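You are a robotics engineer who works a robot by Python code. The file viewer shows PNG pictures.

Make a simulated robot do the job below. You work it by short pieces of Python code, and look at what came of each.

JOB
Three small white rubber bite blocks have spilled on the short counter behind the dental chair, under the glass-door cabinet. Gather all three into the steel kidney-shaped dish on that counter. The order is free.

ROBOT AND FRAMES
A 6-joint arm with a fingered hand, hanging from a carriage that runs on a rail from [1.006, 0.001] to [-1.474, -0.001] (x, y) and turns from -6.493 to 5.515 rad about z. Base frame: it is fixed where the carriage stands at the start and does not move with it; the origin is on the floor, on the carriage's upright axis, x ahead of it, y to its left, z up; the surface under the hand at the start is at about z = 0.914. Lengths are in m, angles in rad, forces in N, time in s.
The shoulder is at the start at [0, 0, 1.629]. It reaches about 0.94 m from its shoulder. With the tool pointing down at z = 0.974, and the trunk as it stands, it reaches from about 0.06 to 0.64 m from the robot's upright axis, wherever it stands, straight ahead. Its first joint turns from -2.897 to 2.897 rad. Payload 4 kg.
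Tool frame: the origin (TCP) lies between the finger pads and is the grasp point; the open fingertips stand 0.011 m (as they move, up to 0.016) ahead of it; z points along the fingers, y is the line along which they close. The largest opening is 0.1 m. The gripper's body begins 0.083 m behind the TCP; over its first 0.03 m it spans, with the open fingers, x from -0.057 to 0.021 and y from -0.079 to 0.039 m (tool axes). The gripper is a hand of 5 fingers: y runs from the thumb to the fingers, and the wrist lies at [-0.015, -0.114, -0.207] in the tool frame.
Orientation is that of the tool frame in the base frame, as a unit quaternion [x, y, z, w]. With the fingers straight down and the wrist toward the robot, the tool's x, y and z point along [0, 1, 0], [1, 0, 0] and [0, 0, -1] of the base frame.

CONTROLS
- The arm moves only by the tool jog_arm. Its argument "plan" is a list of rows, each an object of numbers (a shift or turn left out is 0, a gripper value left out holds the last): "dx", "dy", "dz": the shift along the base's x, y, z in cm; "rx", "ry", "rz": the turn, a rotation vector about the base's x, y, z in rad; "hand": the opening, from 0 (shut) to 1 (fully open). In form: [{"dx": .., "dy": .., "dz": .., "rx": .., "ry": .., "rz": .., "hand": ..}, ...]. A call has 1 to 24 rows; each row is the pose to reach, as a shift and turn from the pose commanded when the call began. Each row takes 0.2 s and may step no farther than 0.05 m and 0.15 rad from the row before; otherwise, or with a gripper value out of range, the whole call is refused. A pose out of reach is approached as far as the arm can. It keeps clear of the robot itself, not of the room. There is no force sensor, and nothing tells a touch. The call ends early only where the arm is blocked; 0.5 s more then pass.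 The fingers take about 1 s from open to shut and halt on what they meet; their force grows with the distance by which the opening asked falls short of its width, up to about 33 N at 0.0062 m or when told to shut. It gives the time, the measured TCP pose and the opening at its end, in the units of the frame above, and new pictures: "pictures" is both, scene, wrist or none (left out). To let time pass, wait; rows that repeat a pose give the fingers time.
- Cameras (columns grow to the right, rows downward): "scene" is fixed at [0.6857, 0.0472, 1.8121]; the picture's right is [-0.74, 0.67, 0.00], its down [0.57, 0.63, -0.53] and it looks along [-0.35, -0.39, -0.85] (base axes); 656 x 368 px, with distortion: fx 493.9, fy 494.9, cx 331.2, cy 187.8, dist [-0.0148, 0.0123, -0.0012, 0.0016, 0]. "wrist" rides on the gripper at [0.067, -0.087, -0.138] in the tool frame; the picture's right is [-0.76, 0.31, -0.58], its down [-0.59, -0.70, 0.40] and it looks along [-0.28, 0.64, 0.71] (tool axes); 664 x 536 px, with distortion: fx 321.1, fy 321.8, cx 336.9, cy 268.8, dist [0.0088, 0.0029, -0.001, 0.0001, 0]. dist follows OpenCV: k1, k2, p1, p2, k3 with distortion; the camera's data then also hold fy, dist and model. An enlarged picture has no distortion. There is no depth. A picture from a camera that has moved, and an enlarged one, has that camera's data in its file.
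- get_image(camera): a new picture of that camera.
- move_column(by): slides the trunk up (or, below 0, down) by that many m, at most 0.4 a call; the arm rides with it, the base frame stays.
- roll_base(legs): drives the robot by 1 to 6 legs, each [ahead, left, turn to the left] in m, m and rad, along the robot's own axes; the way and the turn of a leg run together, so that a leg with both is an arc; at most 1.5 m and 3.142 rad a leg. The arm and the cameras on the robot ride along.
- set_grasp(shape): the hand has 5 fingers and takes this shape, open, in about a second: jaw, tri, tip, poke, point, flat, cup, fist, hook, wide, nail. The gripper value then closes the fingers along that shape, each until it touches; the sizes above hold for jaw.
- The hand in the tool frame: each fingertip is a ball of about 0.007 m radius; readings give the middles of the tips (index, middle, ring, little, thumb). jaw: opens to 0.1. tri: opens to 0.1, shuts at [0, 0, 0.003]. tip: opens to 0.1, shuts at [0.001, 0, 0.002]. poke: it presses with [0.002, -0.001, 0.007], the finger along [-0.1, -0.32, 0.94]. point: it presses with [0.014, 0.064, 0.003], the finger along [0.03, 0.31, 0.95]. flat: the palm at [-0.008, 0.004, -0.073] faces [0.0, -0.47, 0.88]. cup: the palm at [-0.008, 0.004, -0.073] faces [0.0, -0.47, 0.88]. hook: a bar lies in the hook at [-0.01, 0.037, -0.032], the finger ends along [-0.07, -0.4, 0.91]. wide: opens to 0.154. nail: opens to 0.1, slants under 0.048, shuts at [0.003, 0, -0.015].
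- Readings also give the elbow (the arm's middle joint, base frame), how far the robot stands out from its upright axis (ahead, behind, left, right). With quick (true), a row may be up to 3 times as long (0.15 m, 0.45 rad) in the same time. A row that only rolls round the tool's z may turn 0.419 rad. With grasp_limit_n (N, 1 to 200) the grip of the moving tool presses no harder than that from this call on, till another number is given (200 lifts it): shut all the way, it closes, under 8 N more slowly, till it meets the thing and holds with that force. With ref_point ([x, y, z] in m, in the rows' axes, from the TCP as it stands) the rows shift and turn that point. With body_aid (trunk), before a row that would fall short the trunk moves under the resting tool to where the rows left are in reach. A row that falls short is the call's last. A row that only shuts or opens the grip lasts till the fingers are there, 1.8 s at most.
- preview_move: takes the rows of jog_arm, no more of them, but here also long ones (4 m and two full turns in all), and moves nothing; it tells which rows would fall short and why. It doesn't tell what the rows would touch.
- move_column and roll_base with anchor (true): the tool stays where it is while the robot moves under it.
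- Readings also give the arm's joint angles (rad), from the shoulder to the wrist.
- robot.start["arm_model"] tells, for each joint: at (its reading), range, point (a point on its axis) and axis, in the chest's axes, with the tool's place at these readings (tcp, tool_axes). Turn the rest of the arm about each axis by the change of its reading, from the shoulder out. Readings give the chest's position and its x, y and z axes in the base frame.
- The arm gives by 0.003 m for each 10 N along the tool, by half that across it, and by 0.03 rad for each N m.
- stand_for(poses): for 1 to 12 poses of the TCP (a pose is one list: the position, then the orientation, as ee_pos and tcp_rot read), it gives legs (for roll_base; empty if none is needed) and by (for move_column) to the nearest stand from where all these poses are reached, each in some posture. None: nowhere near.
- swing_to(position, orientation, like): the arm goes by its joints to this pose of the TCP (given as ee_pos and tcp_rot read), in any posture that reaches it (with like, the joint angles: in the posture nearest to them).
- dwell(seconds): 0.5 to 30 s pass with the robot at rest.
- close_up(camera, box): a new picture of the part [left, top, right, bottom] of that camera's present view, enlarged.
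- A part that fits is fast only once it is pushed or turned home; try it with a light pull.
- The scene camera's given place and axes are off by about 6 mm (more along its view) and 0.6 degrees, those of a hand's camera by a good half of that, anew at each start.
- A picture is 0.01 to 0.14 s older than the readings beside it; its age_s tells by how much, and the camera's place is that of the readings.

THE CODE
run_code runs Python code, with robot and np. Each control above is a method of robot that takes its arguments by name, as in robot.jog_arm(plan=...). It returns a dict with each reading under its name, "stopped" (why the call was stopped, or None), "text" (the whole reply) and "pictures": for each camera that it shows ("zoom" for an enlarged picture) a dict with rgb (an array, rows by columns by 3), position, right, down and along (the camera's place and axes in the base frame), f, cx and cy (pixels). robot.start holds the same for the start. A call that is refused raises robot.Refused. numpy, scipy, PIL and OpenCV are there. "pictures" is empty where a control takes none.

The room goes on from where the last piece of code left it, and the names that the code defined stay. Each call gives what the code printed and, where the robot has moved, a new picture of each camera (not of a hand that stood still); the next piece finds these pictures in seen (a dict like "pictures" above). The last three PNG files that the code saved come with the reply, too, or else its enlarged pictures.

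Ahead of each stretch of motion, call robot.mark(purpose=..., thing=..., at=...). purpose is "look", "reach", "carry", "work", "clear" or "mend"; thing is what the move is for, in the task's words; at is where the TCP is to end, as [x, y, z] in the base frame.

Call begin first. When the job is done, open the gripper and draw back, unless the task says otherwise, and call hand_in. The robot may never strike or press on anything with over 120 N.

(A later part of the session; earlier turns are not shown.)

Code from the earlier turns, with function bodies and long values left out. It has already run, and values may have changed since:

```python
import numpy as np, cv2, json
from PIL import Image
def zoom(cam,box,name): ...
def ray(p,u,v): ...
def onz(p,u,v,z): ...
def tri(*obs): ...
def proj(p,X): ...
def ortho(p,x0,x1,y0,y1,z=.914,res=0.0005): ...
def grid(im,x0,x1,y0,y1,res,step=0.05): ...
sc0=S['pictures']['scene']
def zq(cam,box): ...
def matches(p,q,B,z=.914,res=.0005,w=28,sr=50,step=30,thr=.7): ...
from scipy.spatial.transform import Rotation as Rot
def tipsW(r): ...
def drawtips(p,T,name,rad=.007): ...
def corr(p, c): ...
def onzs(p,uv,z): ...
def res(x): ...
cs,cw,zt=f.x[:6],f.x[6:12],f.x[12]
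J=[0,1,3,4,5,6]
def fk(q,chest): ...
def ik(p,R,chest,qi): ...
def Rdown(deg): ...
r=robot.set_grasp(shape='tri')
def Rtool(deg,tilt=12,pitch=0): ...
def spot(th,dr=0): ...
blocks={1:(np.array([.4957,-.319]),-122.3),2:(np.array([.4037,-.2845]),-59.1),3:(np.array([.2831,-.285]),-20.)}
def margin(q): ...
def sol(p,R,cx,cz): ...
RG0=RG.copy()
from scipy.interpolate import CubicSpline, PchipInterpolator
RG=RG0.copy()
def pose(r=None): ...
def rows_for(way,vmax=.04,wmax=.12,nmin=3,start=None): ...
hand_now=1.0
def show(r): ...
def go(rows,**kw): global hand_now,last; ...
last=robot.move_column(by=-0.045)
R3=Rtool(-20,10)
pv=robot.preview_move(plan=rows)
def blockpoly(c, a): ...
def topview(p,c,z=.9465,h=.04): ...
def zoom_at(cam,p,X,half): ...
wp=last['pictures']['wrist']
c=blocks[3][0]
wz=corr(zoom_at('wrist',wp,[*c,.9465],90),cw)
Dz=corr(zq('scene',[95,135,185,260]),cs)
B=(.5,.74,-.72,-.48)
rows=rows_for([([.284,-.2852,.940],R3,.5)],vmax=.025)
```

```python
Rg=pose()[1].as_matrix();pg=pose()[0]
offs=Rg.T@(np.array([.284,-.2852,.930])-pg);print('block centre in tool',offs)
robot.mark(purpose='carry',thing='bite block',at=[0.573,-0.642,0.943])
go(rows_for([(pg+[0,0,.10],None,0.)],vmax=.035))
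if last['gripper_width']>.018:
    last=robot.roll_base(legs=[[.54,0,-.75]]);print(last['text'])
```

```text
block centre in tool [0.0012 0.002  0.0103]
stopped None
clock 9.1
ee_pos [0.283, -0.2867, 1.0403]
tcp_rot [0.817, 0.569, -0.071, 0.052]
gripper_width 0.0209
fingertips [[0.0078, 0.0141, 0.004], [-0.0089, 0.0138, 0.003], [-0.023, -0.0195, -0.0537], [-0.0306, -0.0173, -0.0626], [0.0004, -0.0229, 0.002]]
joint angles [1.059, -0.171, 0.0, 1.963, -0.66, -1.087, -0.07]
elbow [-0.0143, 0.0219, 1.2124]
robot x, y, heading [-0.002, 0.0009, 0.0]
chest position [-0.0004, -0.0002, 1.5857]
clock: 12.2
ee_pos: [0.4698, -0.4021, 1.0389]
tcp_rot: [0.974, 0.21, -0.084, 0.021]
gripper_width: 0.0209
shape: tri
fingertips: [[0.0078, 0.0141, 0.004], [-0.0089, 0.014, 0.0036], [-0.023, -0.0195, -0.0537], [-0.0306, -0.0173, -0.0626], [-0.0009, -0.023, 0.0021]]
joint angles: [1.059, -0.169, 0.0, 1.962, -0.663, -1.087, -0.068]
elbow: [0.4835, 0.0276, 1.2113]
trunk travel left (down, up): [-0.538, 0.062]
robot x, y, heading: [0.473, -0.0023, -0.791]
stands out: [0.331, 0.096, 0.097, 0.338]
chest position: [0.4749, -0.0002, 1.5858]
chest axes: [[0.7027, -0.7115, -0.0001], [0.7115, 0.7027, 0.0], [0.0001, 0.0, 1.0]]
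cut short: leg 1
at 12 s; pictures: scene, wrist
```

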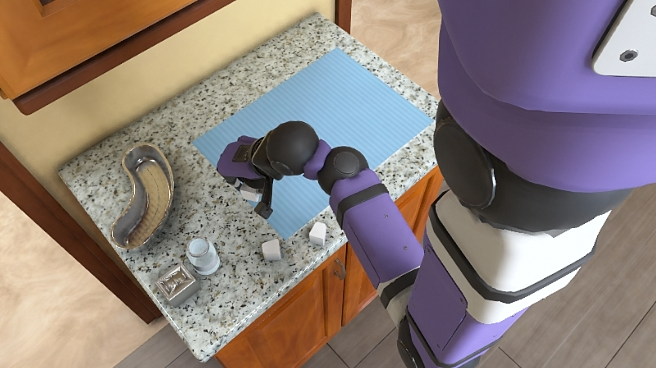

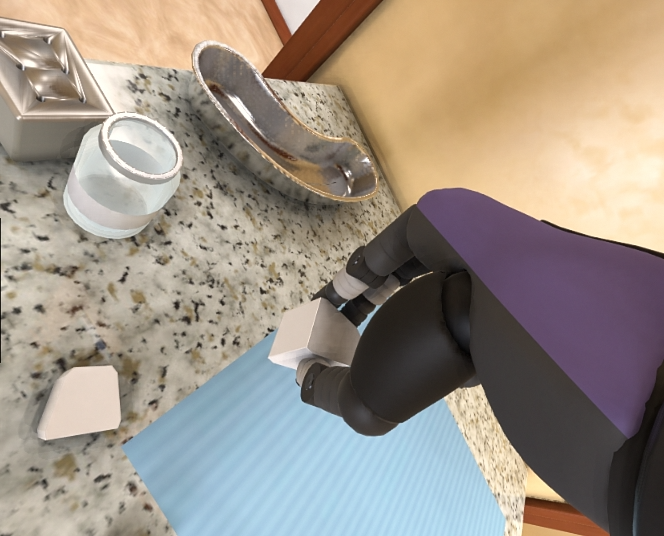

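```python
wd=corr(zq('wrist',[170,25,400,215]),cw)
B=(.5,.74,-.72,-.48)
Image.fromarray(np.hstack([grid(ortho(Dz,*B,z=.959,res=.0004),*B,.0004,.02),grid(ortho(wd,*B,z=.959,res=.0004),*B,.0004,.02)])).save('dishrim.png')
wb=corr(zq('wrist',[10,330,160,480]),cw)
Image.fromarray(topview(wb,blocks[1][0])).save('tv.png')
G1=zoom('wrist',[200,240,440,460],'G1')
RG[0]=[-6,6]
for cx in (.474,.5,.52,.54):
  for cz in (1.586,1.57):
    out=[]
    for p,a,zz in [(*blocks[1],.985),(*blocks[2],.985),(spot(174),-96,1.01),(spot(150),-115,1.01),(spot(126),-133,1.01)]:
        m=[]
        for z in (.942,zz):
            q,e=sol([*p,z],Rtool(a,10),cx,cz);m.append(margin(q) if e<1e-3 else -e)
        out.append(np.round(m,3).tolist())
    print(cx,cz,out,np.min(out))
```

```text
G1 2.45 times; it has an f, cx and cy of its own (536, 664, 3) 785.8 373.2 70.1
0.474 1.586 [[0.094, -0.01], [0.396, 0.189], [0.166, 0.83], [0.333, 0.481], [-0.011, 0.258]] -0.011
0.474 1.57 [[0.015, -0.017], [0.325, 0.097], [0.497, 0.862], [0.511, 0.423], [-0.005, 0.181]] -0.017
0.5 1.586 [[0.185, -0.003], [0.298, 0.085], [0.412, 0.881], [0.493, 0.493], [-0.005, 0.222]] -0.005
0.5 1.57 [[0.108, -0.009], [0.224, 0.0], [0.581, 0.896], [0.618, 0.435], [0.201, 0.15]] -0.009
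0.52 1.586 [[0.264, 0.051], [0.237, 0.021], [0.483, 0.912], [0.573, 0.508], [0.08, 0.207]] 0.021
0.52 1.57 [[0.19, -0.003], [0.161, -0.005], [0.628, 0.926], [0.678, 0.45], [0.385, 0.137]] -0.005
0.54 1.586 [[0.351, 0.143], [0.186, -0.002], [0.531, 0.938], [0.635, 0.527], [0.348, 0.2]] -0.002
0.54 1.57 [[0.279, 0.053], [0.109, -0.009], [0.664, 0.96], [0.694, 0.47], [0.431, 0.132]] -0.009
at 12 s; pictures: dishrim.png, tv.png, G1.png
```

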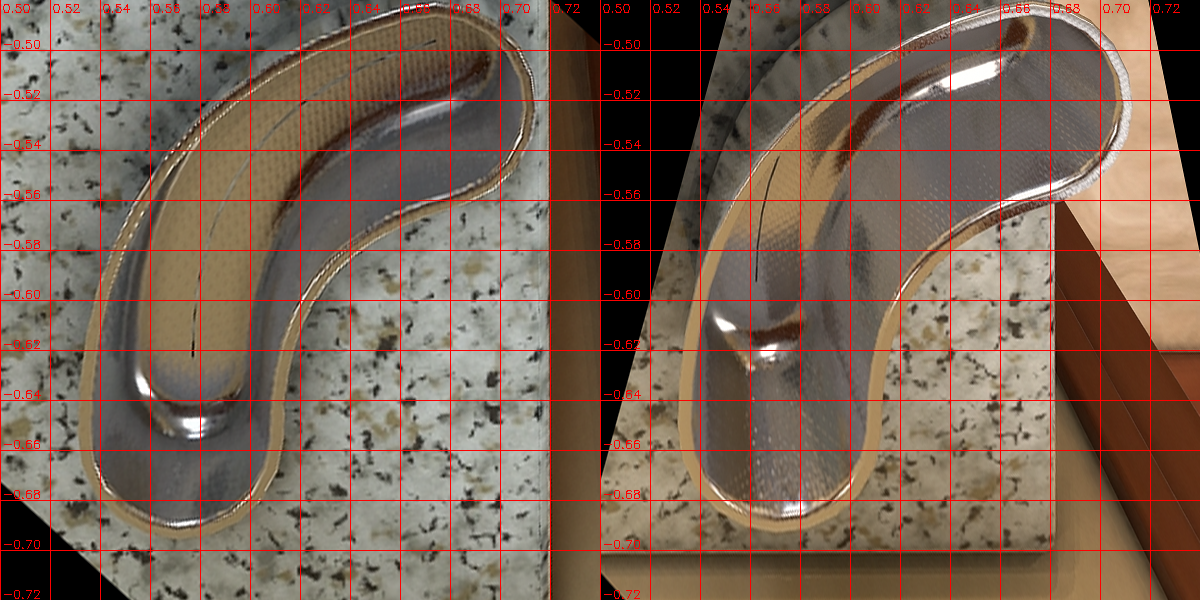

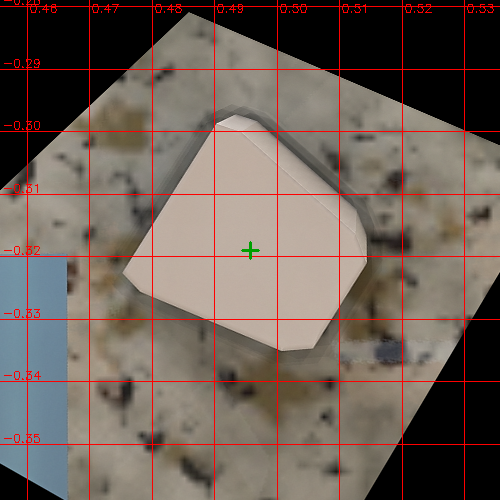

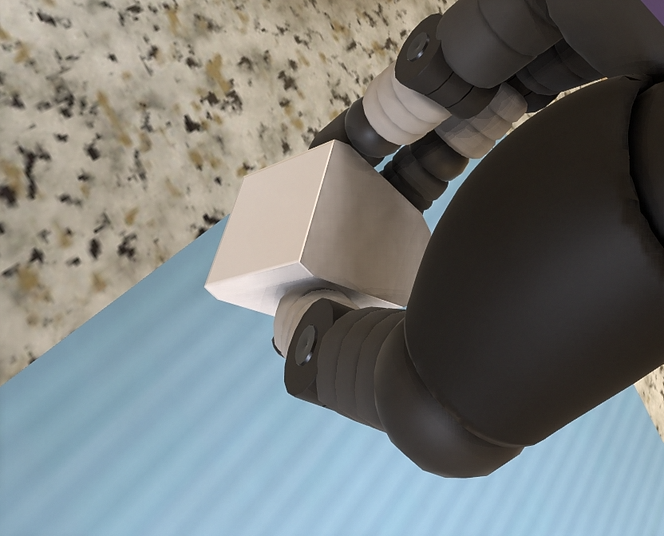

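```python
print('floor',tri((Dz,*proj(Dz,np.array([.577,-.6225,.959]))[0]),(wd,*proj(wd,np.array([.5625,-.5925,.959]))[0])))
h=last['robot x, y, heading'][2];d=.052
last=robot.roll_base(legs=[[d*np.cos(h),-d*np.sin(h),0]]);show(last)
offs=np.array([0.,-.003,.0103])
def yawR(R,deg): return Rot.from_euler('z',deg,degrees=True).as_matrix()@R
def yawof(R): return np.degrees(np.arctan2(R[1,1],R[0,1]))
def place_pose(Rg,th,yaw,offs,dr=-.002,zfloor=.9165):
    R=yawR(Rg,yaw-yawof(Rg));c=np.r_[spot(th,dr),zfloor+.016]
    return c-R@offs,R
pP,RP=place_pose(Rg,173,-96,offs);print(pP)
rows=rows_for([([.553,-.56,1.035],yawR(RP,10),0.),([pP[0],pP[1],1.0],RP,0.)])
pv=robot.preview_move(plan=rows);print(len(rows),pv['text'])
if 'every row is in reach' in pv['text']: go(rows,pictures='both')
```

```text
floor (array([ 0.5722, -0.6554,  0.917 ]), [0.000358907920496005, 0.0003589079204960189])
stopped None
clock 13.4
ee_pos [0.5227, -0.402, 1.0396]
tcp_rot [0.974, 0.21, -0.084, 0.021]
gripper_width 0.0209
fingertips [[0.0078, 0.0141, 0.004], [-0.0089, 0.014, 0.0036], [-0.023, -0.0195, -0.0537], [-0.0306, -0.0173, -0.0626], [-0.0009, -0.023, 0.0021]]
joint angles [1.059, -0.169, 0.0, 1.962, -0.661, -1.087, -0.068]
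elbow [0.5353, 0.0236, 1.2141]
robot x, y, heading [0.5218, -0.0016, -0.794]
chest position [0.527, -0.0009, 1.585]
[ 0.5754 -0.6394  0.9427]
8 every row is in reach
fingertips at the last pose, as now bent (base frame): [[0.58, -0.655, 0.994], [0.564, -0.653, 0.998], [0.564, -0.618, 1.057], [0.557, -0.621, 1.067], [0.576, -0.617, 0.998]]
stopped None
clock 15.5
ee_pos [0.5743, -0.6412, 0.9983]
tcp_rot [0.994, -0.052, -0.092, -0.004]
gripper_width 0.0209
fingertips [[0.0078, 0.0141, 0.004], [-0.0089, 0.014, 0.0036], [-0.023, -0.0195, -0.0537], [-0.0306, -0.0173, -0.0626], [-0.0009, -0.023, 0.0021]]
joint angles [0.559, 0.543, 0.0, 0.89, 0.485, -0.784, -0.194]
elbow [0.5748, -0.2187, 1.2849]
robot x, y, heading [0.522, -0.0017, -0.794]
chest position [0.5273, -0.0008, 1.585]
at 15 s; pictures: scene, wrist
```

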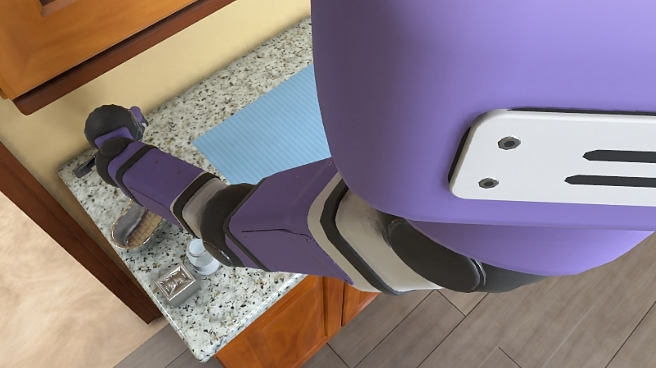

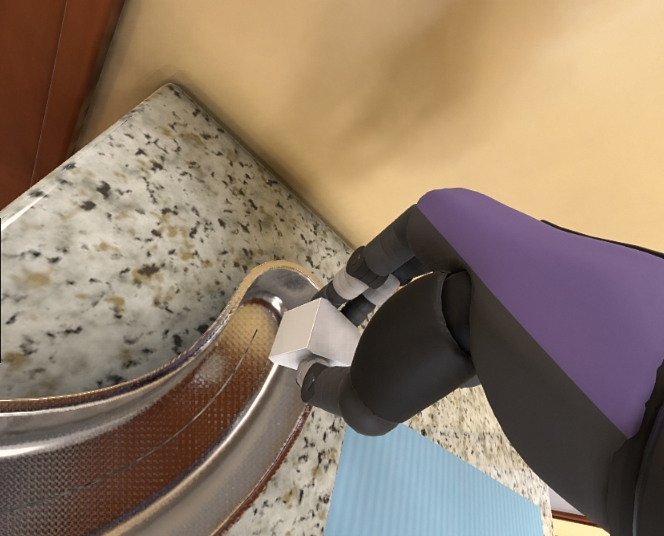

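```python
wp=corr(last['pictures']['wrist'],cw)
print('seam end',onz(wp,256,328,.917),onz(wp,224,380,.917))
pP,RP=place_pose(Rg,173,-96,offs,zfloor=.9172)
go(rows_for([(pP,RP,0.)],vmax=.02),pictures='both')
G1=zoom('wrist',[160,220,440,480],'G1')
```

```text
seam end [ 0.5742 -0.6579  0.917 ] [ 0.58   -0.6164  0.917 ]
stopped None
clock 16.8
ee_pos [0.5752, -0.6401, 0.9466]
tcp_rot [0.995, -0.053, -0.087, -0.001]
gripper_width 0.0197
fingertips [[0.0086, 0.0131, 0.0029], [-0.0079, 0.0137, 0.0036], [-0.023, -0.0195, -0.0537], [-0.0306, -0.0173, -0.0626], [0.0003, -0.0232, 0.0028]]
joint angles [0.571, 0.614, 0.0, 0.583, 0.387, -0.562, -0.061]
elbow [0.579, -0.2383, 1.3028]
robot x, y, heading [0.522, -0.0016, -0.794]
chest position [0.5273, -0.0009, 1.585]
G1 2.07 times; it has an f, cx and cy of its own (536, 664, 3) 665.2 408.0 100.8
at 17 s; pictures: scene, wrist, G1.png
```

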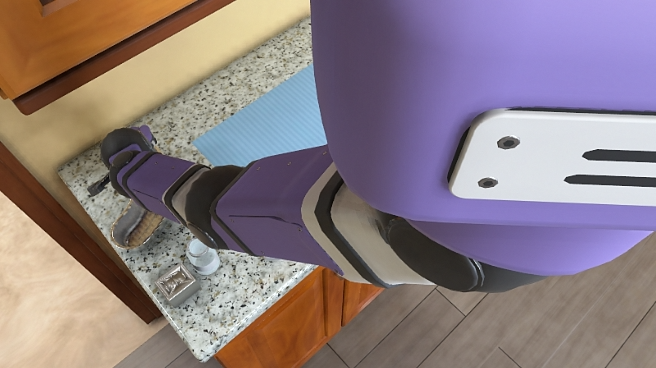

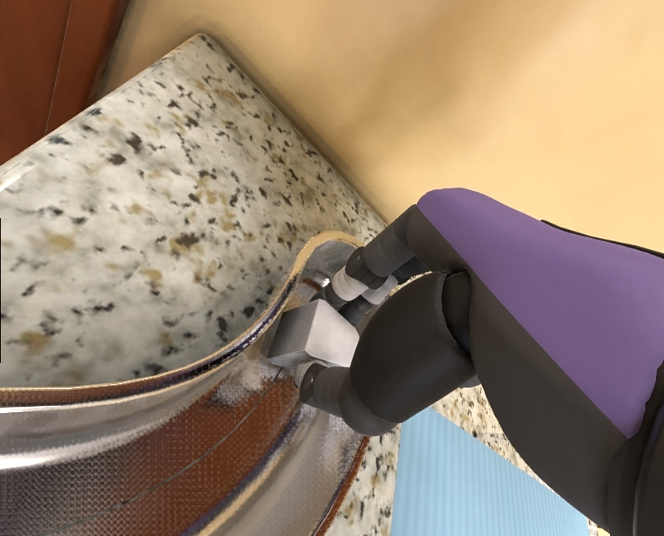

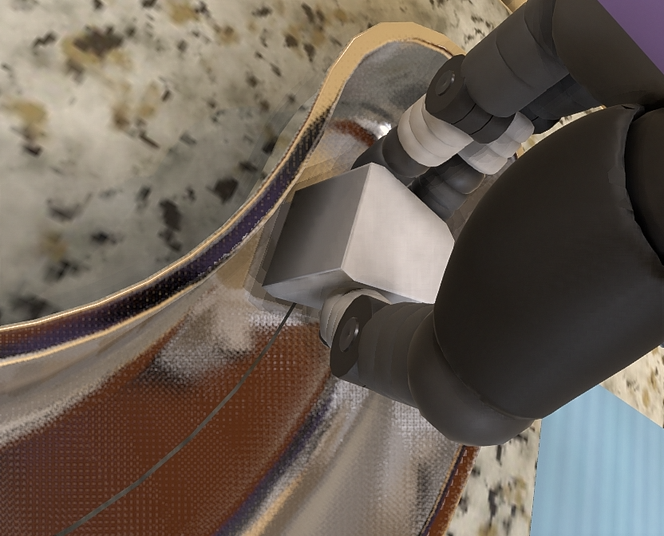

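```python
def check(rows,start=None):
    p0,r0=start or pose();ch=np.array(last['chest position']);hd=last['robot x, y, heading'][2]
    q=np.array(last['joint angles']);q[0]-=hd;out=[]
    for w in rows:
        p=p0+np.array([w['dx'],w['dy'],w['dz']])/100;R=(Rot.from_rotvec([w['rx'],w['ry'],w['rz']])*r0).as_matrix()
        q,e=ik(p,R,ch,q);pts=fk(q,ch)[2]
        print(np.round(p,3),np.round(q[J],2),round(e,4),'elb',np.round(pts[2],2),'j5',np.round(pts[3],2),'w',np.round(pts[4],2))
p,Rn=pose();Rn=Rn.as_matrix()
R2=Rtool(-60,13);c2=blocks[2][0]
hand_now=.38
rowsA=rows_for([(p+[0,0,.05],None,.38),([.54,-.56,1.02],Rtool(-88,11),.45),([.43,-.335,1.0],Rtool(-66,13),.5),([*c2,.98],R2,.5)])
check(rowsA)
print(robot.preview_move(plan=rowsA)['text'])
```

```text
[ 0.575 -0.64   0.964] [ 1.36  0.57  0.72  0.42 -0.65 -0.1 ] 0.0 elb [ 0.58 -0.23  1.29] j5 [ 0.62 -0.45  1.19] w [ 0.61 -0.53  1.17]
[ 0.575 -0.64   0.993] [ 1.35  0.54  0.88  0.47 -0.76 -0.17] 0.0 elb [ 0.58 -0.22  1.28] j5 [ 0.63 -0.45  1.21] w [ 0.61 -0.53  1.2 ]
[ 0.569 -0.625  1.008] [ 1.36  0.46  1.05  0.49 -0.85 -0.25] 0.0 elb [ 0.57 -0.2   1.27] j5 [ 0.62 -0.44  1.22] w [ 0.6  -0.51  1.21]
[ 0.551 -0.585  1.018] [ 1.39  0.31  1.32  0.46 -0.95 -0.35] 0.0 elb [ 0.55 -0.15  1.24] j5 [ 0.6  -0.4   1.22] w [ 0.58 -0.47  1.22]
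[ 0.534 -0.548  1.02 ] [ 1.45  0.19  1.49  0.37 -1.   -0.38] 0.0 elb [ 0.54 -0.11  1.23] j5 [ 0.57 -0.36  1.22] w [ 0.55 -0.43  1.23]
[ 0.519 -0.514  1.019] [ 1.51  0.08  1.62  0.25 -1.03 -0.38] 0.0 elb [ 0.53 -0.07  1.22] j5 [ 0.55 -0.32  1.21] w [ 0.53 -0.4   1.22]
[ 0.502 -0.48   1.017] [ 1.6  -0.01  1.73  0.09 -1.04 -0.36] 0.0 elb [ 0.53 -0.03  1.21] j5 [ 0.52 -0.29  1.21] w [ 0.51 -0.36  1.22]
[ 0.486 -0.447  1.015] [ 1.71 -0.1   1.81 -0.11 -1.03 -0.32] 0.0 elb [ 0.53 -0.    1.21] j5 [ 0.49 -0.25  1.21] w [ 0.49 -0.33  1.22]
[ 0.469 -0.413  1.011] [ 1.86 -0.17  1.87 -0.34 -1.01 -0.29] 0.0 elb [0.53 0.02 1.21] j5 [ 0.46 -0.22  1.21] w [ 0.47 -0.29  1.22]
[ 0.453 -0.38   1.007] [ 2.04 -0.23  1.91 -0.6  -0.99 -0.26] 0.0 elb [0.55 0.04 1.21] j5 [ 0.43 -0.18  1.2 ] w [ 0.44 -0.26  1.21]
[ 0.436 -0.347  1.002] [ 2.24 -0.26  1.92 -0.87 -0.96 -0.25] 0.0 elb [0.56 0.04 1.22] j5 [ 0.41 -0.15  1.2 ] w [ 0.42 -0.23  1.21]
[ 0.42  -0.315  0.994] [ 2.45 -0.26  1.9  -1.13 -0.92 -0.26] 0.0 elb [0.57 0.04 1.22] j5 [ 0.38 -0.12  1.2 ] w [ 0.4 -0.2  1.2]
[ 0.409 -0.295  0.985] [ 2.59 -0.25  1.86 -1.27 -0.9  -0.3 ] 0.0 elb [0.58 0.03 1.22] j5 [ 0.36 -0.1   1.19] w [ 0.38 -0.18  1.19]
[ 0.404 -0.285  0.98 ] [ 2.65 -0.25  1.84 -1.34 -0.9  -0.33] 0.0 elb [0.57 0.02 1.22] j5 [ 0.35 -0.09  1.18] w [ 0.37 -0.17  1.18]
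every row is in reach
fingertips at the last pose, as now bent (base frame): [[0.418, -0.29, 0.973], [0.403, -0.298, 0.977], [0.385, -0.27, 1.036], [0.382, -0.276, 1.047], [0.392, -0.262, 0.975]]
at 17 s; pictures: scene, wrist
```

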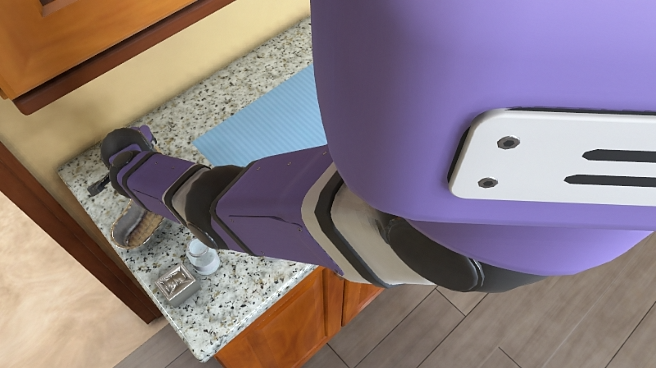

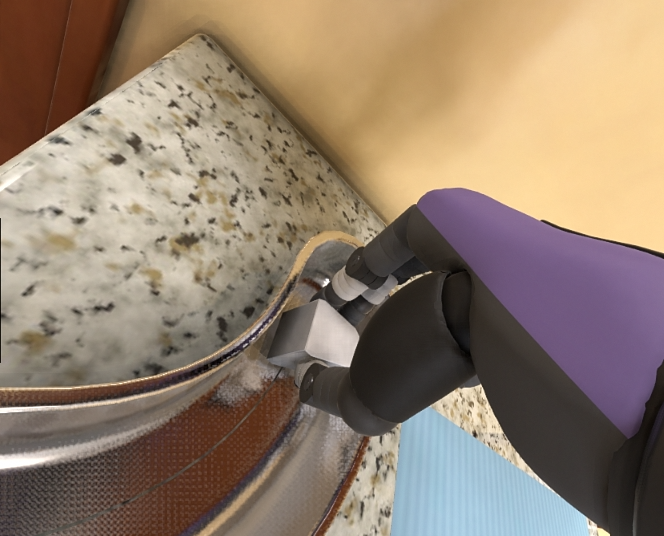

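```python
robot.mark(purpose='clear',thing='bite block',at=[float(p[0]),float(p[1]),float(p[2])])
go([dict(hand=.38)],pictures='wrist')
Image.fromarray(last['pictures']['wrist']['rgb']).save('rel.png')
if last['gripper_width']>.03 and not last['stopped']:
    robot.mark(purpose='reach',thing='bite block',at=[.4037,-.2845,.94])
    go(rowsA,pictures='both')
    wp=last['pictures']['wrist']
    wz=corr(zoom_at('wrist',wp,[*c2,.9465],90),cw)
    Image.fromarray(topview(wz,c2)).save('tv.png')
    D1=zoom('scene',[95,135,185,260],'D1')
```

```text
stopped None
clock 18.5
ee_pos [0.5753, -0.6403, 0.947]
tcp_rot [0.995, -0.053, -0.087, -0.001]
gripper_width 0.0387
fingertips [[0.0096, 0.0262, 0.0045], [-0.0093, 0.0252, 0.0035], [-0.0238, -0.0174, -0.0407], [-0.0332, -0.0173, -0.0485], [-0.0002, -0.027, 0.0027]]
joint angles [0.571, 0.614, 0.0, 0.586, 0.387, -0.565, -0.061]
elbow [0.5774, -0.2397, 1.3036]
robot x, y, heading [0.522, -0.0017, -0.794]
chest position [0.5273, -0.001, 1.585]
stopped None
clock 21.8
ee_pos [0.4035, -0.2801, 0.978]
tcp_rot [0.96, 0.256, -0.11, 0.03]
gripper_width 0.0494
fingertips [[0.009, 0.0316, 0.0045], [-0.0095, 0.0316, 0.0036], [-0.0248, -0.0155, -0.041], [-0.0332, -0.0173, -0.0485], [-0.0001, -0.0323, 0.0036]]
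joint angles [1.873, -0.255, 0.0, 1.838, -1.339, -0.894, -0.351]
elbow [0.5774, 0.0265, 1.2192]
robot x, y, heading [0.522, -0.0017, -0.794]
chest position [0.5273, -0.0009, 1.5851]
D1 2.98 times; it has an f, cx and cy of its own (373, 656, 3) 1470.9 899.9 156.9
at 22 s; pictures: scene, wrist, rel.png, tv.png, D1.png
```

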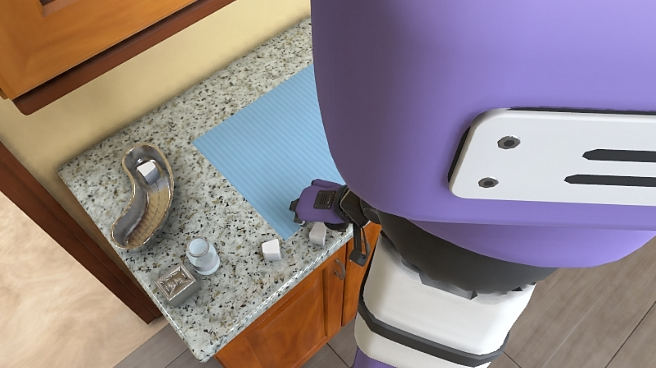

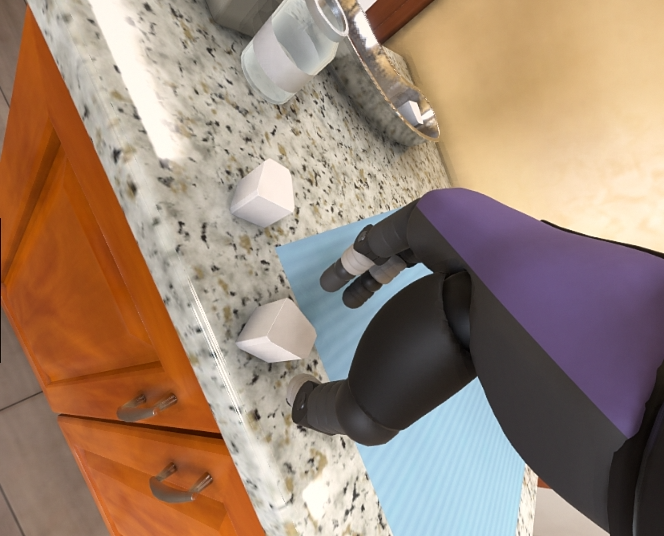

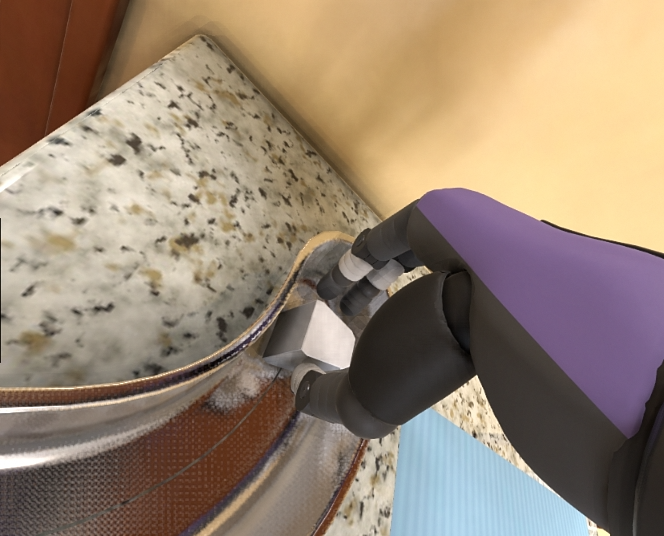

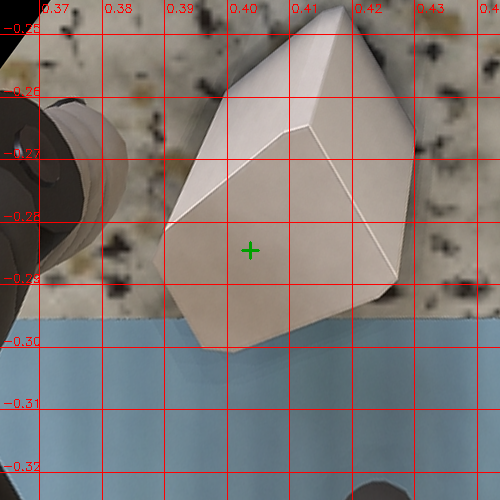

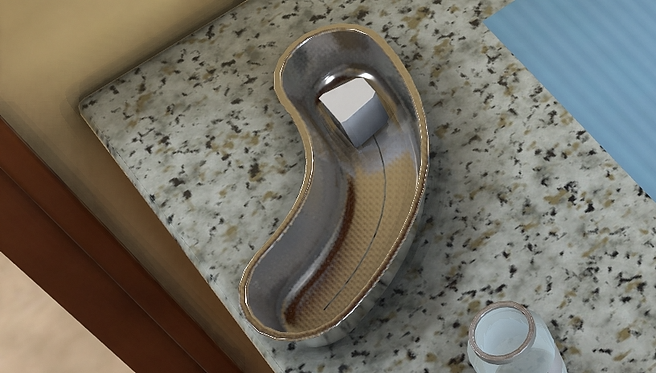

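```python
cmd=np.array([.405,-.282,.9786])
def base(): 
    p,R=pose();return ((p+cmd)/2,R)
def go2(rows,**kw):
    global cmd
    r=go(rows,**kw);w=rows[-1];cmd=cmd+np.array([w.get('dx',0),w.get('dy',0),w.get('dz',0)])/100;print('cmd',cmd);return r
c2=np.array([.4052,-.2847]);R2=Rtool(-59.5,12.5)
tg=np.r_[c2,.940]+.002*R2[:,1]+.001*R2[:,0]*[1,1,0]
rows=rows_for([(tg,R2,.5)],vmax=.025,start=base())
rows.append(dict(rows[-1]));rows.append(dict(rows[-1],hand=0.))
go2(rows,pictures='both');print(tg)
G1=zoom('wrist',[200,240,440,460],'G1')
D1c=corr(D1,cs)
Image.fromarray(topview(D1c,spot(173),z=.949,h=.05)).save('tv.png')
```

```text
stopped None
clock 24.6
ee_pos [0.4068, -0.2866, 0.9407]
tcp_rot [0.959, 0.261, -0.107, 0.026]
gripper_width 0.0199
fingertips [[0.008, 0.0163, 0.0038], [-0.0092, 0.0139, 0.0035], [-0.0244, -0.017, -0.0419], [-0.0331, -0.0154, -0.0502], [0.0003, -0.0212, 0.0029]]
joint angles [1.808, -0.251, 0.0, 1.705, -1.145, -0.857, -0.529]
elbow [0.5758, 0.0287, 1.2179]
robot x, y, heading [0.522, -0.0017, -0.794]
chest position [0.5273, -0.001, 1.585]
cmd [ 0.4078 -0.2869  0.9403]
[ 0.4071 -0.2859  0.94  ]
G1 2.45 times; it has an f, cx and cy of its own (536, 664, 3) 785.8 373.2 70.1
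at 25 s; pictures: scene, wrist, G1.png, tv.png
```

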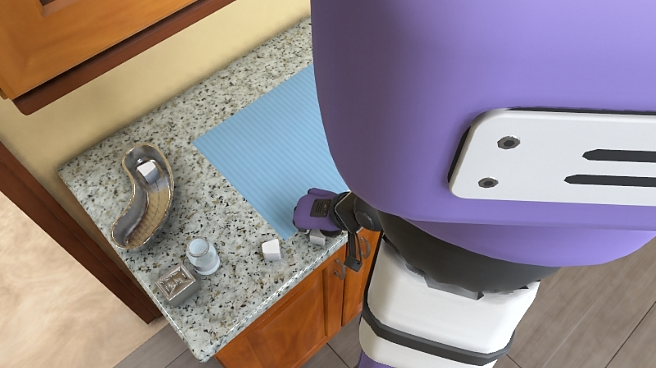

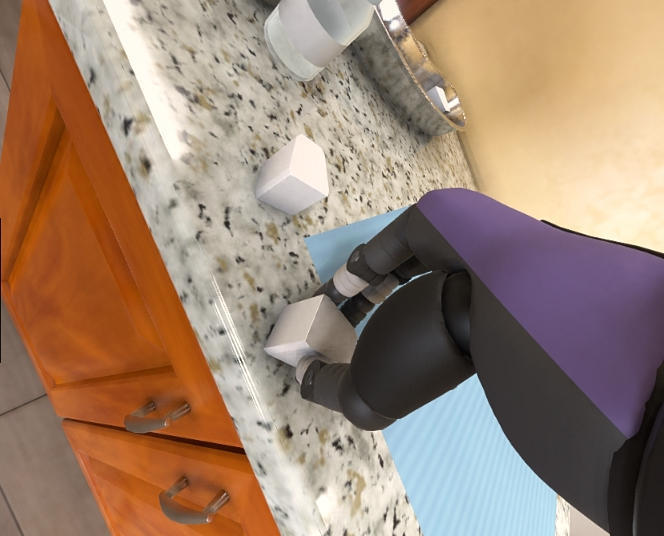

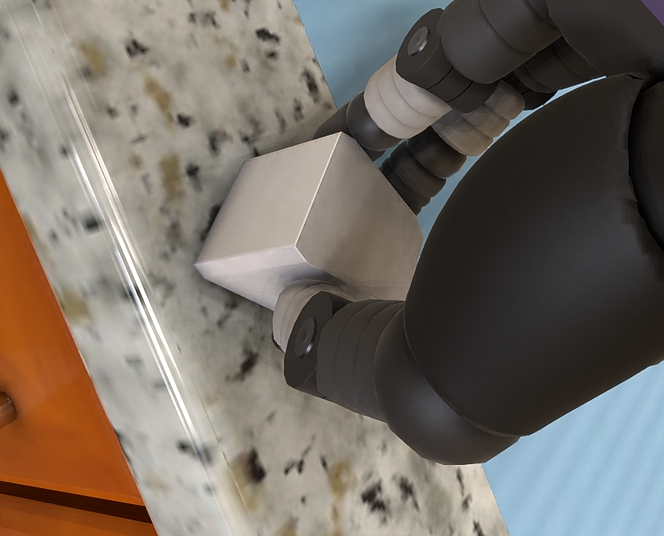

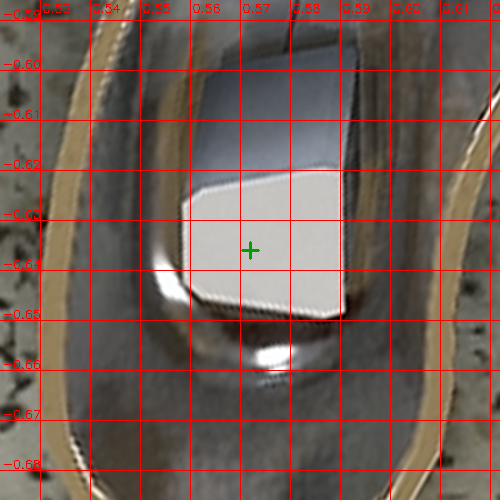

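```python
for tilt in (4,7):
  for th,yaw in ((121,-135),(121,-140),(119,-138)):
    out=[]
    for z in (.943,1.0):
        q,e=sol([*spot(th,-.002),z],Rtool(yaw,tilt),.527,1.585);out.append((np.round(q[J],2).tolist(),round(e,4)))
    print(tilt,th,yaw,out)
Rg=pose()[1].as_matrix();pg=pose()[0]
offs=Rg.T@(np.r_[c2,.930]-pg);print(offs)
offs=np.array([.001,-.002,offs[2]])
pP,RP=place_pose(Rg,146,-119,offs,dr=-.001,zfloor=.917);print(pP)
rowsB=rows_for([(pg+[.003,-.008,.035],yawR(Rg,-1),0.),([.45,-.36,1.02],yawR(Rg,-14),0.),([.555,-.525,1.025],yawR(RP,12),0.),([pP[0],pP[1],.998],RP,0.)],start=base())
check(rowsB);pv=robot.preview_move(plan=rowsB);print(pv['text'])
```

```text
4 121 -135 [([1.05, 0.59, 0.6, 0.98, -0.77, 0.43], np.float64(0.0)), ([1.03, 0.55, 0.87, 1.22, -0.88, 0.13], np.float64(0.0))]
4 121 -140 [([1.05, 0.66, 0.44, 0.98, -0.76, 0.55], np.float64(0.0)), ([1.03, 0.6, 0.77, 1.25, -0.88, 0.21], np.float64(0.0))]
4 119 -138 [([1.04, 0.63, 0.51, 0.99, -0.77, 0.5], np.float64(0.0)), ([1.02, 0.58, 0.81, 1.25, -0.88, 0.18], np.float64(0.0))]
7 121 -135 [([1.05, 0.66, 0.44, 0.98, -0.75, 0.46], np.float64(0.0)), ([1.03, 0.6, 0.77, 1.24, -0.87, 0.12], np.float64(0.0))]
7 121 -140 [([1.05, 0.82, 0.1, 0.9, -0.68, 0.68], np.float64(0.0003)), ([1.02, 0.66, 0.65, 1.25, -0.87, 0.22], np.float64(0.0))]
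7 119 -138 [([1.04, 0.73, 0.31, 0.96, -0.73, 0.56], np.float64(0.0)), ([1.02, 0.63, 0.7, 1.26, -0.88, 0.18], np.float64(0.0))]
[ 0.0019 -0.0024  0.0105]
[ 0.5944 -0.5818  0.9435]
[ 0.407 -0.289  0.957] [ 2.6  -0.25  1.77 -1.21 -0.88 -0.45] 0.0 elb [0.58 0.03 1.22] j5 [ 0.36 -0.1   1.16] w [ 0.38 -0.18  1.16]
[ 0.411 -0.298  0.982] [ 2.56 -0.25  1.85 -1.25 -0.91 -0.31] 0.0 elb [0.57 0.03 1.22] j5 [ 0.36 -0.11  1.19] w [ 0.38 -0.18  1.19]
[ 0.427 -0.325  1.007] [ 2.38 -0.27  1.95 -1.06 -0.96 -0.2 ] 0.0 elb [0.57 0.04 1.22] j5 [ 0.39 -0.13  1.21] w [ 0.41 -0.21  1.21]
[ 0.448 -0.358  1.02 ] [ 2.08 -0.28  1.99 -0.64 -1.02 -0.22] 0.0 elb [0.56 0.06 1.22] j5 [ 0.44 -0.16  1.22] w [ 0.45 -0.24  1.23]
[ 0.468 -0.39   1.022] [ 1.79 -0.24  1.96 -0.15 -1.05 -0.32] 0.0 elb [0.54 0.05 1.22] j5 [ 0.48 -0.2   1.22] w [ 0.48 -0.27  1.23]
[ 0.489 -0.423  1.023] [ 1.54 -0.15  1.89  0.31 -1.06 -0.44] 0.0 elb [0.53 0.02 1.21] j5 [ 0.53 -0.23  1.22] w [ 0.51 -0.31  1.23]
[ 0.51  -0.456  1.024] [ 1.37 -0.02  1.77  0.68 -1.04 -0.54] 0.0 elb [ 0.53 -0.03  1.21] j5 [ 0.58 -0.28  1.22] w [ 0.55 -0.35  1.23]
[ 0.531 -0.49   1.025] [ 1.27  0.12  1.61  0.92 -1.01 -0.56] 0.0 elb [ 0.55 -0.08  1.22] j5 [ 0.63 -0.32  1.22] w [ 0.58 -0.38  1.23]
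[ 0.553 -0.522  1.025] [ 1.21  0.27  1.41  1.06 -0.96 -0.51] 0.0 elb [ 0.57 -0.13  1.24] j5 [ 0.66 -0.36  1.23] w [ 0.61 -0.42  1.23]
[ 0.573 -0.552  1.017] [ 1.17  0.41  1.16  1.08 -0.9  -0.36] 0.0 elb [ 0.6  -0.17  1.26] j5 [ 0.69 -0.4   1.22] w [ 0.65 -0.46  1.22]
[ 0.587 -0.572  1.005] [ 1.16  0.52  0.94  1.04 -0.85 -0.2 ] 0.0 elb [ 0.61 -0.2   1.28] j5 [ 0.71 -0.42  1.21] w [ 0.67 -0.49  1.21]
[ 0.594 -0.582  0.998] [ 1.15  0.58  0.8   1.01 -0.82 -0.1 ] 0.0 elb [ 0.62 -0.22  1.3 ] j5 [ 0.72 -0.43  1.21] w [ 0.68 -0.5   1.2 ]
every row is in reach
fingertips at the last pose, as now bent (base frame): [[0.593, -0.6, 0.992], [0.579, -0.59, 0.995], [0.59, -0.561, 1.044], [0.583, -0.558, 1.054], [0.604, -0.564, 0.995]]
at 25 s; pictures: scene, wrist
```

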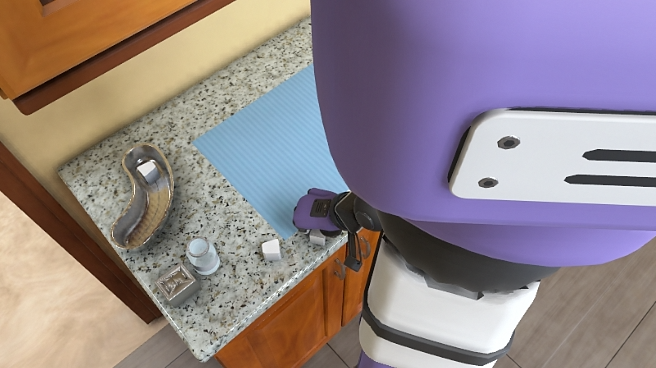

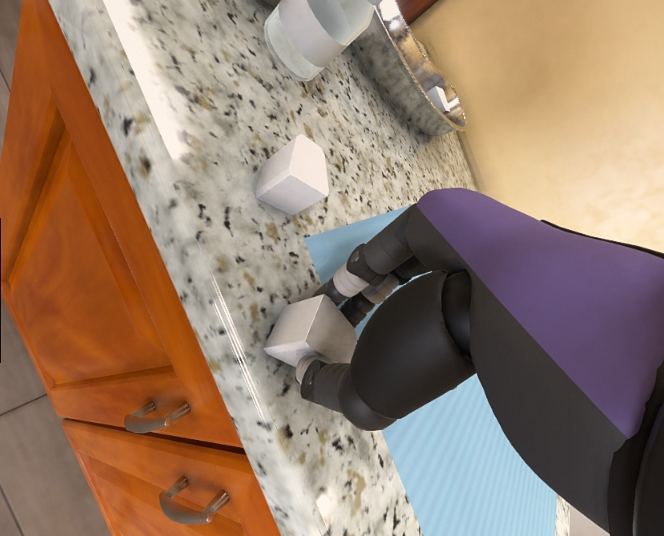

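```python
def extend(rows,start,p_from,p_to,steps):
    out=list(rows)
    for s in steps:
        d=(p_from+(p_to-p_from)*s-start[0])*100
        out.append(dict(rows[-1],dx=float(d[0]),dy=float(d[1]),dz=float(d[2])))
    return out
pP,RP=place_pose(Rg,146,-116,offs,dr=-.001,zfloor=.916);b=base()
hv=np.array([pP[0],pP[1],.995])
rowsB=rows_for([(pg+[.003,-.008,.035],yawR(Rg,-1),0.),([.45,-.36,1.02],yawR(Rg,-14),0.),([.555,-.525,1.025],yawR(RP,12),0.),(hv,RP,0.)],start=b)
rowsB=extend(rowsB,b,hv,pP,[.35,.68,.9,1.])
q,e=sol(pP,RP,.527,1.585);print(q,e)
pv=robot.preview_move(plan=rowsB);print(pv['text'])
if 'every row is in reach' in pv['text'] and e<1e-3:
    robot.mark(purpose='carry',thing='bite block',at=[float(v) for v in pP])
    go2(rowsB,pictures='both');print(pP)
    G1=zoom('wrist',[160,200,440,480],'G1')
```

```text
[ 1.1779  0.6271  0.      0.5254  0.7882 -0.6534  0.122 ] 2.5190192148085318e-11
every row is in reach
fingertips at the last pose, as now bent (base frame): [[0.594, -0.6, 0.936], [0.58, -0.591, 0.94], [0.589, -0.561, 0.988], [0.582, -0.559, 0.999], [0.603, -0.563, 0.939]]
stopped None
clock 28.3
ee_pos [0.5948, -0.5858, 0.9443]
tcp_rot [0.969, -0.222, -0.104, -0.023]
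gripper_width 0.0178
fingertips [[0.0093, 0.0155, 0.0031], [-0.0095, 0.0127, 0.0032], [-0.0228, -0.0188, -0.0553], [-0.032, -0.0173, -0.0627], [-0.0013, -0.021, 0.003]]
joint angles [0.393, 0.628, 0.0, 0.527, 0.777, -0.646, 0.124]
elbow [0.6211, -0.2296, 1.3078]
robot x, y, heading [0.522, -0.0017, -0.794]
chest position [0.5273, -0.0011, 1.5852]
cmd [ 0.595  -0.5819  0.9423]
[ 0.5945 -0.5817  0.9425]
G1 1.92 times; it has an f, cx and cy of its own (536, 664, 3) 617.7 402.5 131.8
at 28 s; pictures: scene, wrist, G1.png
```

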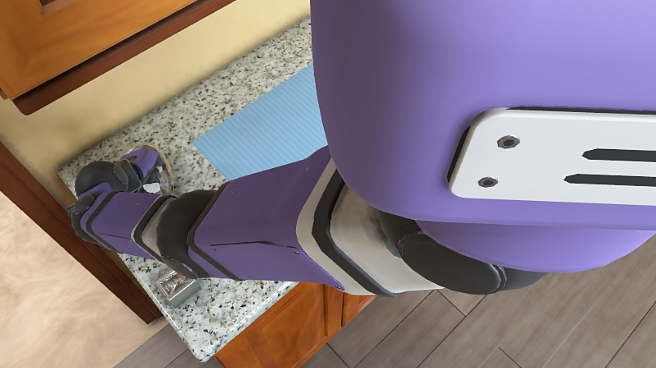

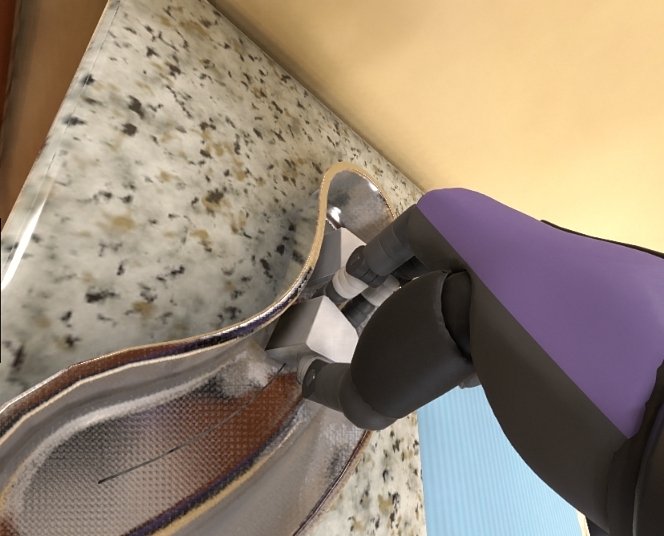

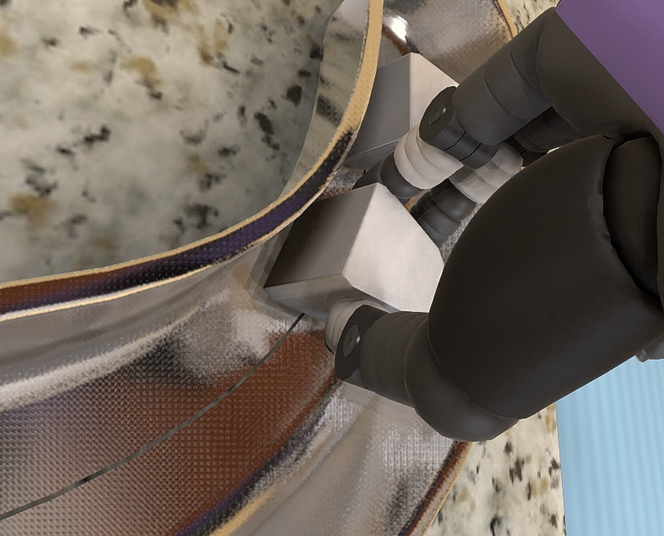

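```python
p,Rn=pose();Rn=Rn.as_matrix();b=base()
c1=np.array([.4962,-.319]);R1=Rtool(-122.3,6)
hand_now=.36
rowsA=rows_for([(b[0]+[0,0,.052],None,.36),([.56,-.52,1.025],Rtool(-117,10),.43),([.505,-.37,1.015],Rtool(-121,7),.5),([*c1,.98],R1,.5)],start=b)
check(rowsA);pv=robot.preview_move(plan=rowsA);print(pv['text'])
if 'every row is in reach' in pv['text']:
    robot.mark(purpose='clear',thing='bite block',at=[float(v) for v in p])
    go2([dict(hand=.36)],pictures='wrist')
    Image.fromarray(last['pictures']['wrist']['rgb']).save('rel.png')
    if last['gripper_width']>.03 and not last['stopped']:
        robot.mark(purpose='reach',thing='bite block',at=[.4962,-.319,.94])
        go2(rowsA,pictures='both')
        wp=last['pictures']['wrist']
        wz=corr(zoom_at('wrist',wp,[*c1,.9465],90),cw)
        Image.fromarray(topview(wz,c1)).save('tv.png')
        D1=zoom('scene',[95,135,185,260],'D1')
```

```text
[ 0.595 -0.586  0.962] [ 1.17  0.59  0.67  0.84 -0.72  0.03] 0.0 elb [ 0.62 -0.22  1.3 ] j5 [ 0.71 -0.43  1.18] w [ 0.67 -0.5   1.17]
[ 0.595 -0.586  0.991] [ 1.16  0.56  0.82  0.94 -0.8  -0.1 ] 0.0 elb [ 0.62 -0.21  1.29] j5 [ 0.71 -0.43  1.21] w [ 0.67 -0.5   1.2 ]
[ 0.586 -0.57   1.013] [ 1.16  0.49  1.02  1.06 -0.87 -0.24] 0.0 elb [ 0.61 -0.19  1.27] j5 [ 0.71 -0.42  1.22] w [ 0.66 -0.48  1.22]
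[ 0.564 -0.53   1.025] [ 1.17  0.35  1.29  1.19 -0.93 -0.4 ] 0.0 elb [ 0.59 -0.15  1.25] j5 [ 0.69 -0.38  1.23] w [ 0.64 -0.44  1.23]
[ 0.548 -0.495  1.026] [ 1.17  0.25  1.45  1.25 -0.96 -0.46] 0.0 elb [ 0.58 -0.12  1.24] j5 [ 0.68 -0.35  1.23] w [ 0.62 -0.4   1.23]
[ 0.533 -0.458  1.024] [ 1.17  0.15  1.59  1.31 -0.97 -0.51] 0.0 elb [ 0.56 -0.09  1.22] j5 [ 0.66 -0.32  1.23] w [ 0.6  -0.37  1.23]
[ 0.519 -0.421  1.022] [ 1.16  0.05  1.71  1.35 -0.97 -0.53] 0.0 elb [ 0.55 -0.05  1.22] j5 [ 0.65 -0.28  1.23] w [ 0.59 -0.33  1.23]
[ 0.508 -0.385  1.018] [ 1.14 -0.05  1.81  1.38 -0.97 -0.51] 0.0 elb [ 0.53 -0.02  1.21] j5 [ 0.64 -0.25  1.22] w [ 0.58 -0.29  1.22]
[ 0.501 -0.352  1.007] [ 1.12 -0.15  1.87  1.34 -0.96 -0.43] 0.0 elb [0.52 0.02 1.21] j5 [ 0.63 -0.21  1.21] w [ 0.57 -0.26  1.21]
[ 0.497 -0.331  0.99 ] [ 1.1  -0.23  1.87  1.26 -0.94 -0.29] 0.0 elb [0.51 0.04 1.22] j5 [ 0.62 -0.18  1.2 ] w [ 0.56 -0.24  1.2 ]
[ 0.496 -0.321  0.981] [ 1.09 -0.26  1.86  1.22 -0.93 -0.22] 0.0 elb [0.5  0.05 1.22] j5 [ 0.62 -0.17  1.19] w [ 0.56 -0.23  1.19]
every row is in reach
fingertips at the last pose, as now bent (base frame): [[0.495, -0.335, 0.974], [0.481, -0.324, 0.977], [0.491, -0.293, 1.036], [0.483, -0.29, 1.044], [0.506, -0.299, 0.976]]
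stopped None
clock 30.0
ee_pos [0.5941, -0.5858, 0.9423]
tcp_rot [0.969, -0.222, -0.104, -0.024]
gripper_width 0.0327
fingertips [[0.009, 0.0251, 0.0031], [-0.0088, 0.0251, 0.0041], [-0.0223, -0.0175, -0.0412], [-0.0324, -0.0153, -0.0499], [-0.0004, -0.0258, 0.0032]]
joint angles [0.393, 0.627, 0.0, 0.525, 0.775, -0.646, 0.124]
elbow [0.6211, -0.2296, 1.3078]
robot x, y, heading [0.522, -0.0017, -0.794]
chest position [0.5273, -0.001, 1.585]
cmd [ 0.595  -0.5819  0.9423]
stopped None
clock 32.7
ee_pos [0.4973, -0.3179, 0.978]
tcp_rot [0.96, -0.276, -0.052, -0.014]
gripper_width 0.0509
fingertips [[0.0089, 0.0326, 0.0035], [-0.0086, 0.032, 0.0042], [-0.0223, -0.0175, -0.0412], [-0.0329, -0.0162, -0.0486], [-0.0001, -0.0325, 0.0026]]
joint angles [0.295, -0.267, 0.0, 1.855, 1.206, -0.925, -0.202]
elbow [0.499, 0.0515, 1.2201]
robot x, y, heading [0.522, -0.0016, -0.794]
chest position [0.5274, -0.001, 1.5851]
cmd [ 0.4963 -0.317   0.979 ]
D1 2.98 times; it has an f, cx and cy of its own (373, 656, 3) 1470.9 899.9 156.9
at 33 s; pictures: scene, wrist, rel.png, tv.png, D1.png
```

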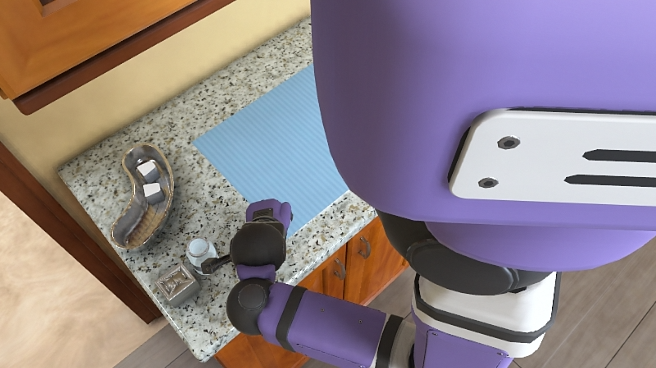

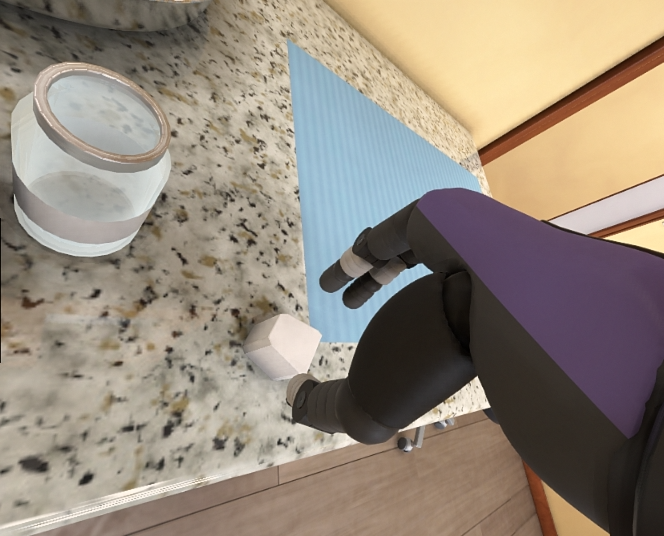

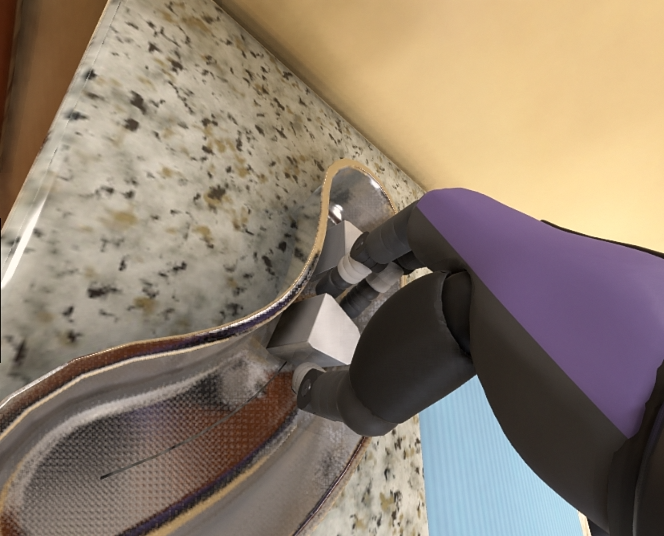

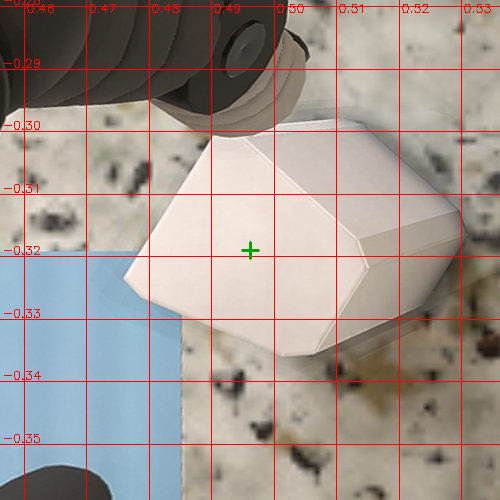

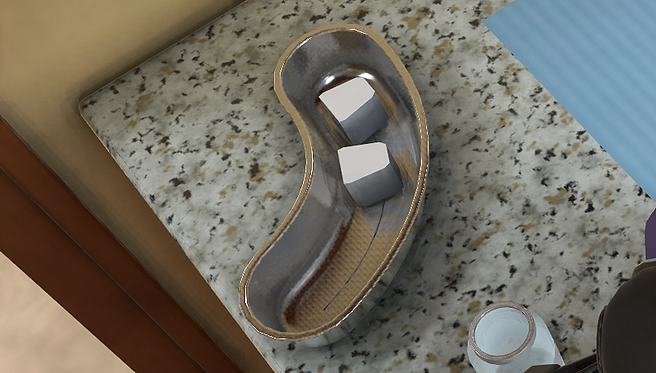

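```python
c1=np.array([.4965,-.3197])
tg=np.r_[c1,.940]+.002*R1[:,1]-.0005*R1[:,0]*[1,1,0]
rows=rows_for([(tg,R1,.5)],vmax=.025,start=base())
rows.append(dict(rows[-1]));rows.append(dict(rows[-1],hand=0.))
go2(rows,pictures='both');print(tg)
G1=zoom('wrist',[200,240,440,460],'G1')
Image.fromarray(topview(corr(D1,cs),spot(135),z=.949,h=.07)).save('tv.png')
```

```text
stopped None
clock 35.4
ee_pos [0.4933, -0.3212, 0.9412]
tcp_rot [0.958, -0.28, -0.051, -0.016]
gripper_width 0.0206
fingertips [[0.0088, 0.0151, 0.0041], [-0.0086, 0.0176, 0.0038], [-0.0233, -0.0169, -0.0424], [-0.0331, -0.0163, -0.0501], [-0.0003, -0.0218, 0.0029]]
joint angles [0.346, -0.271, 0.0, 1.73, 1.021, -0.867, -0.021]
elbow [0.5035, 0.0566, 1.2183]
robot x, y, heading [0.522, -0.0017, -0.794]
chest position [0.5273, -0.001, 1.585]
cmd [ 0.4945 -0.3207  0.9405]
[ 0.495  -0.3211  0.94  ]
G1 2.45 times; it has an f, cx and cy of its own (536, 664, 3) 785.8 373.2 70.1
at 35 s; pictures: scene, wrist, G1.png, tv.png
```

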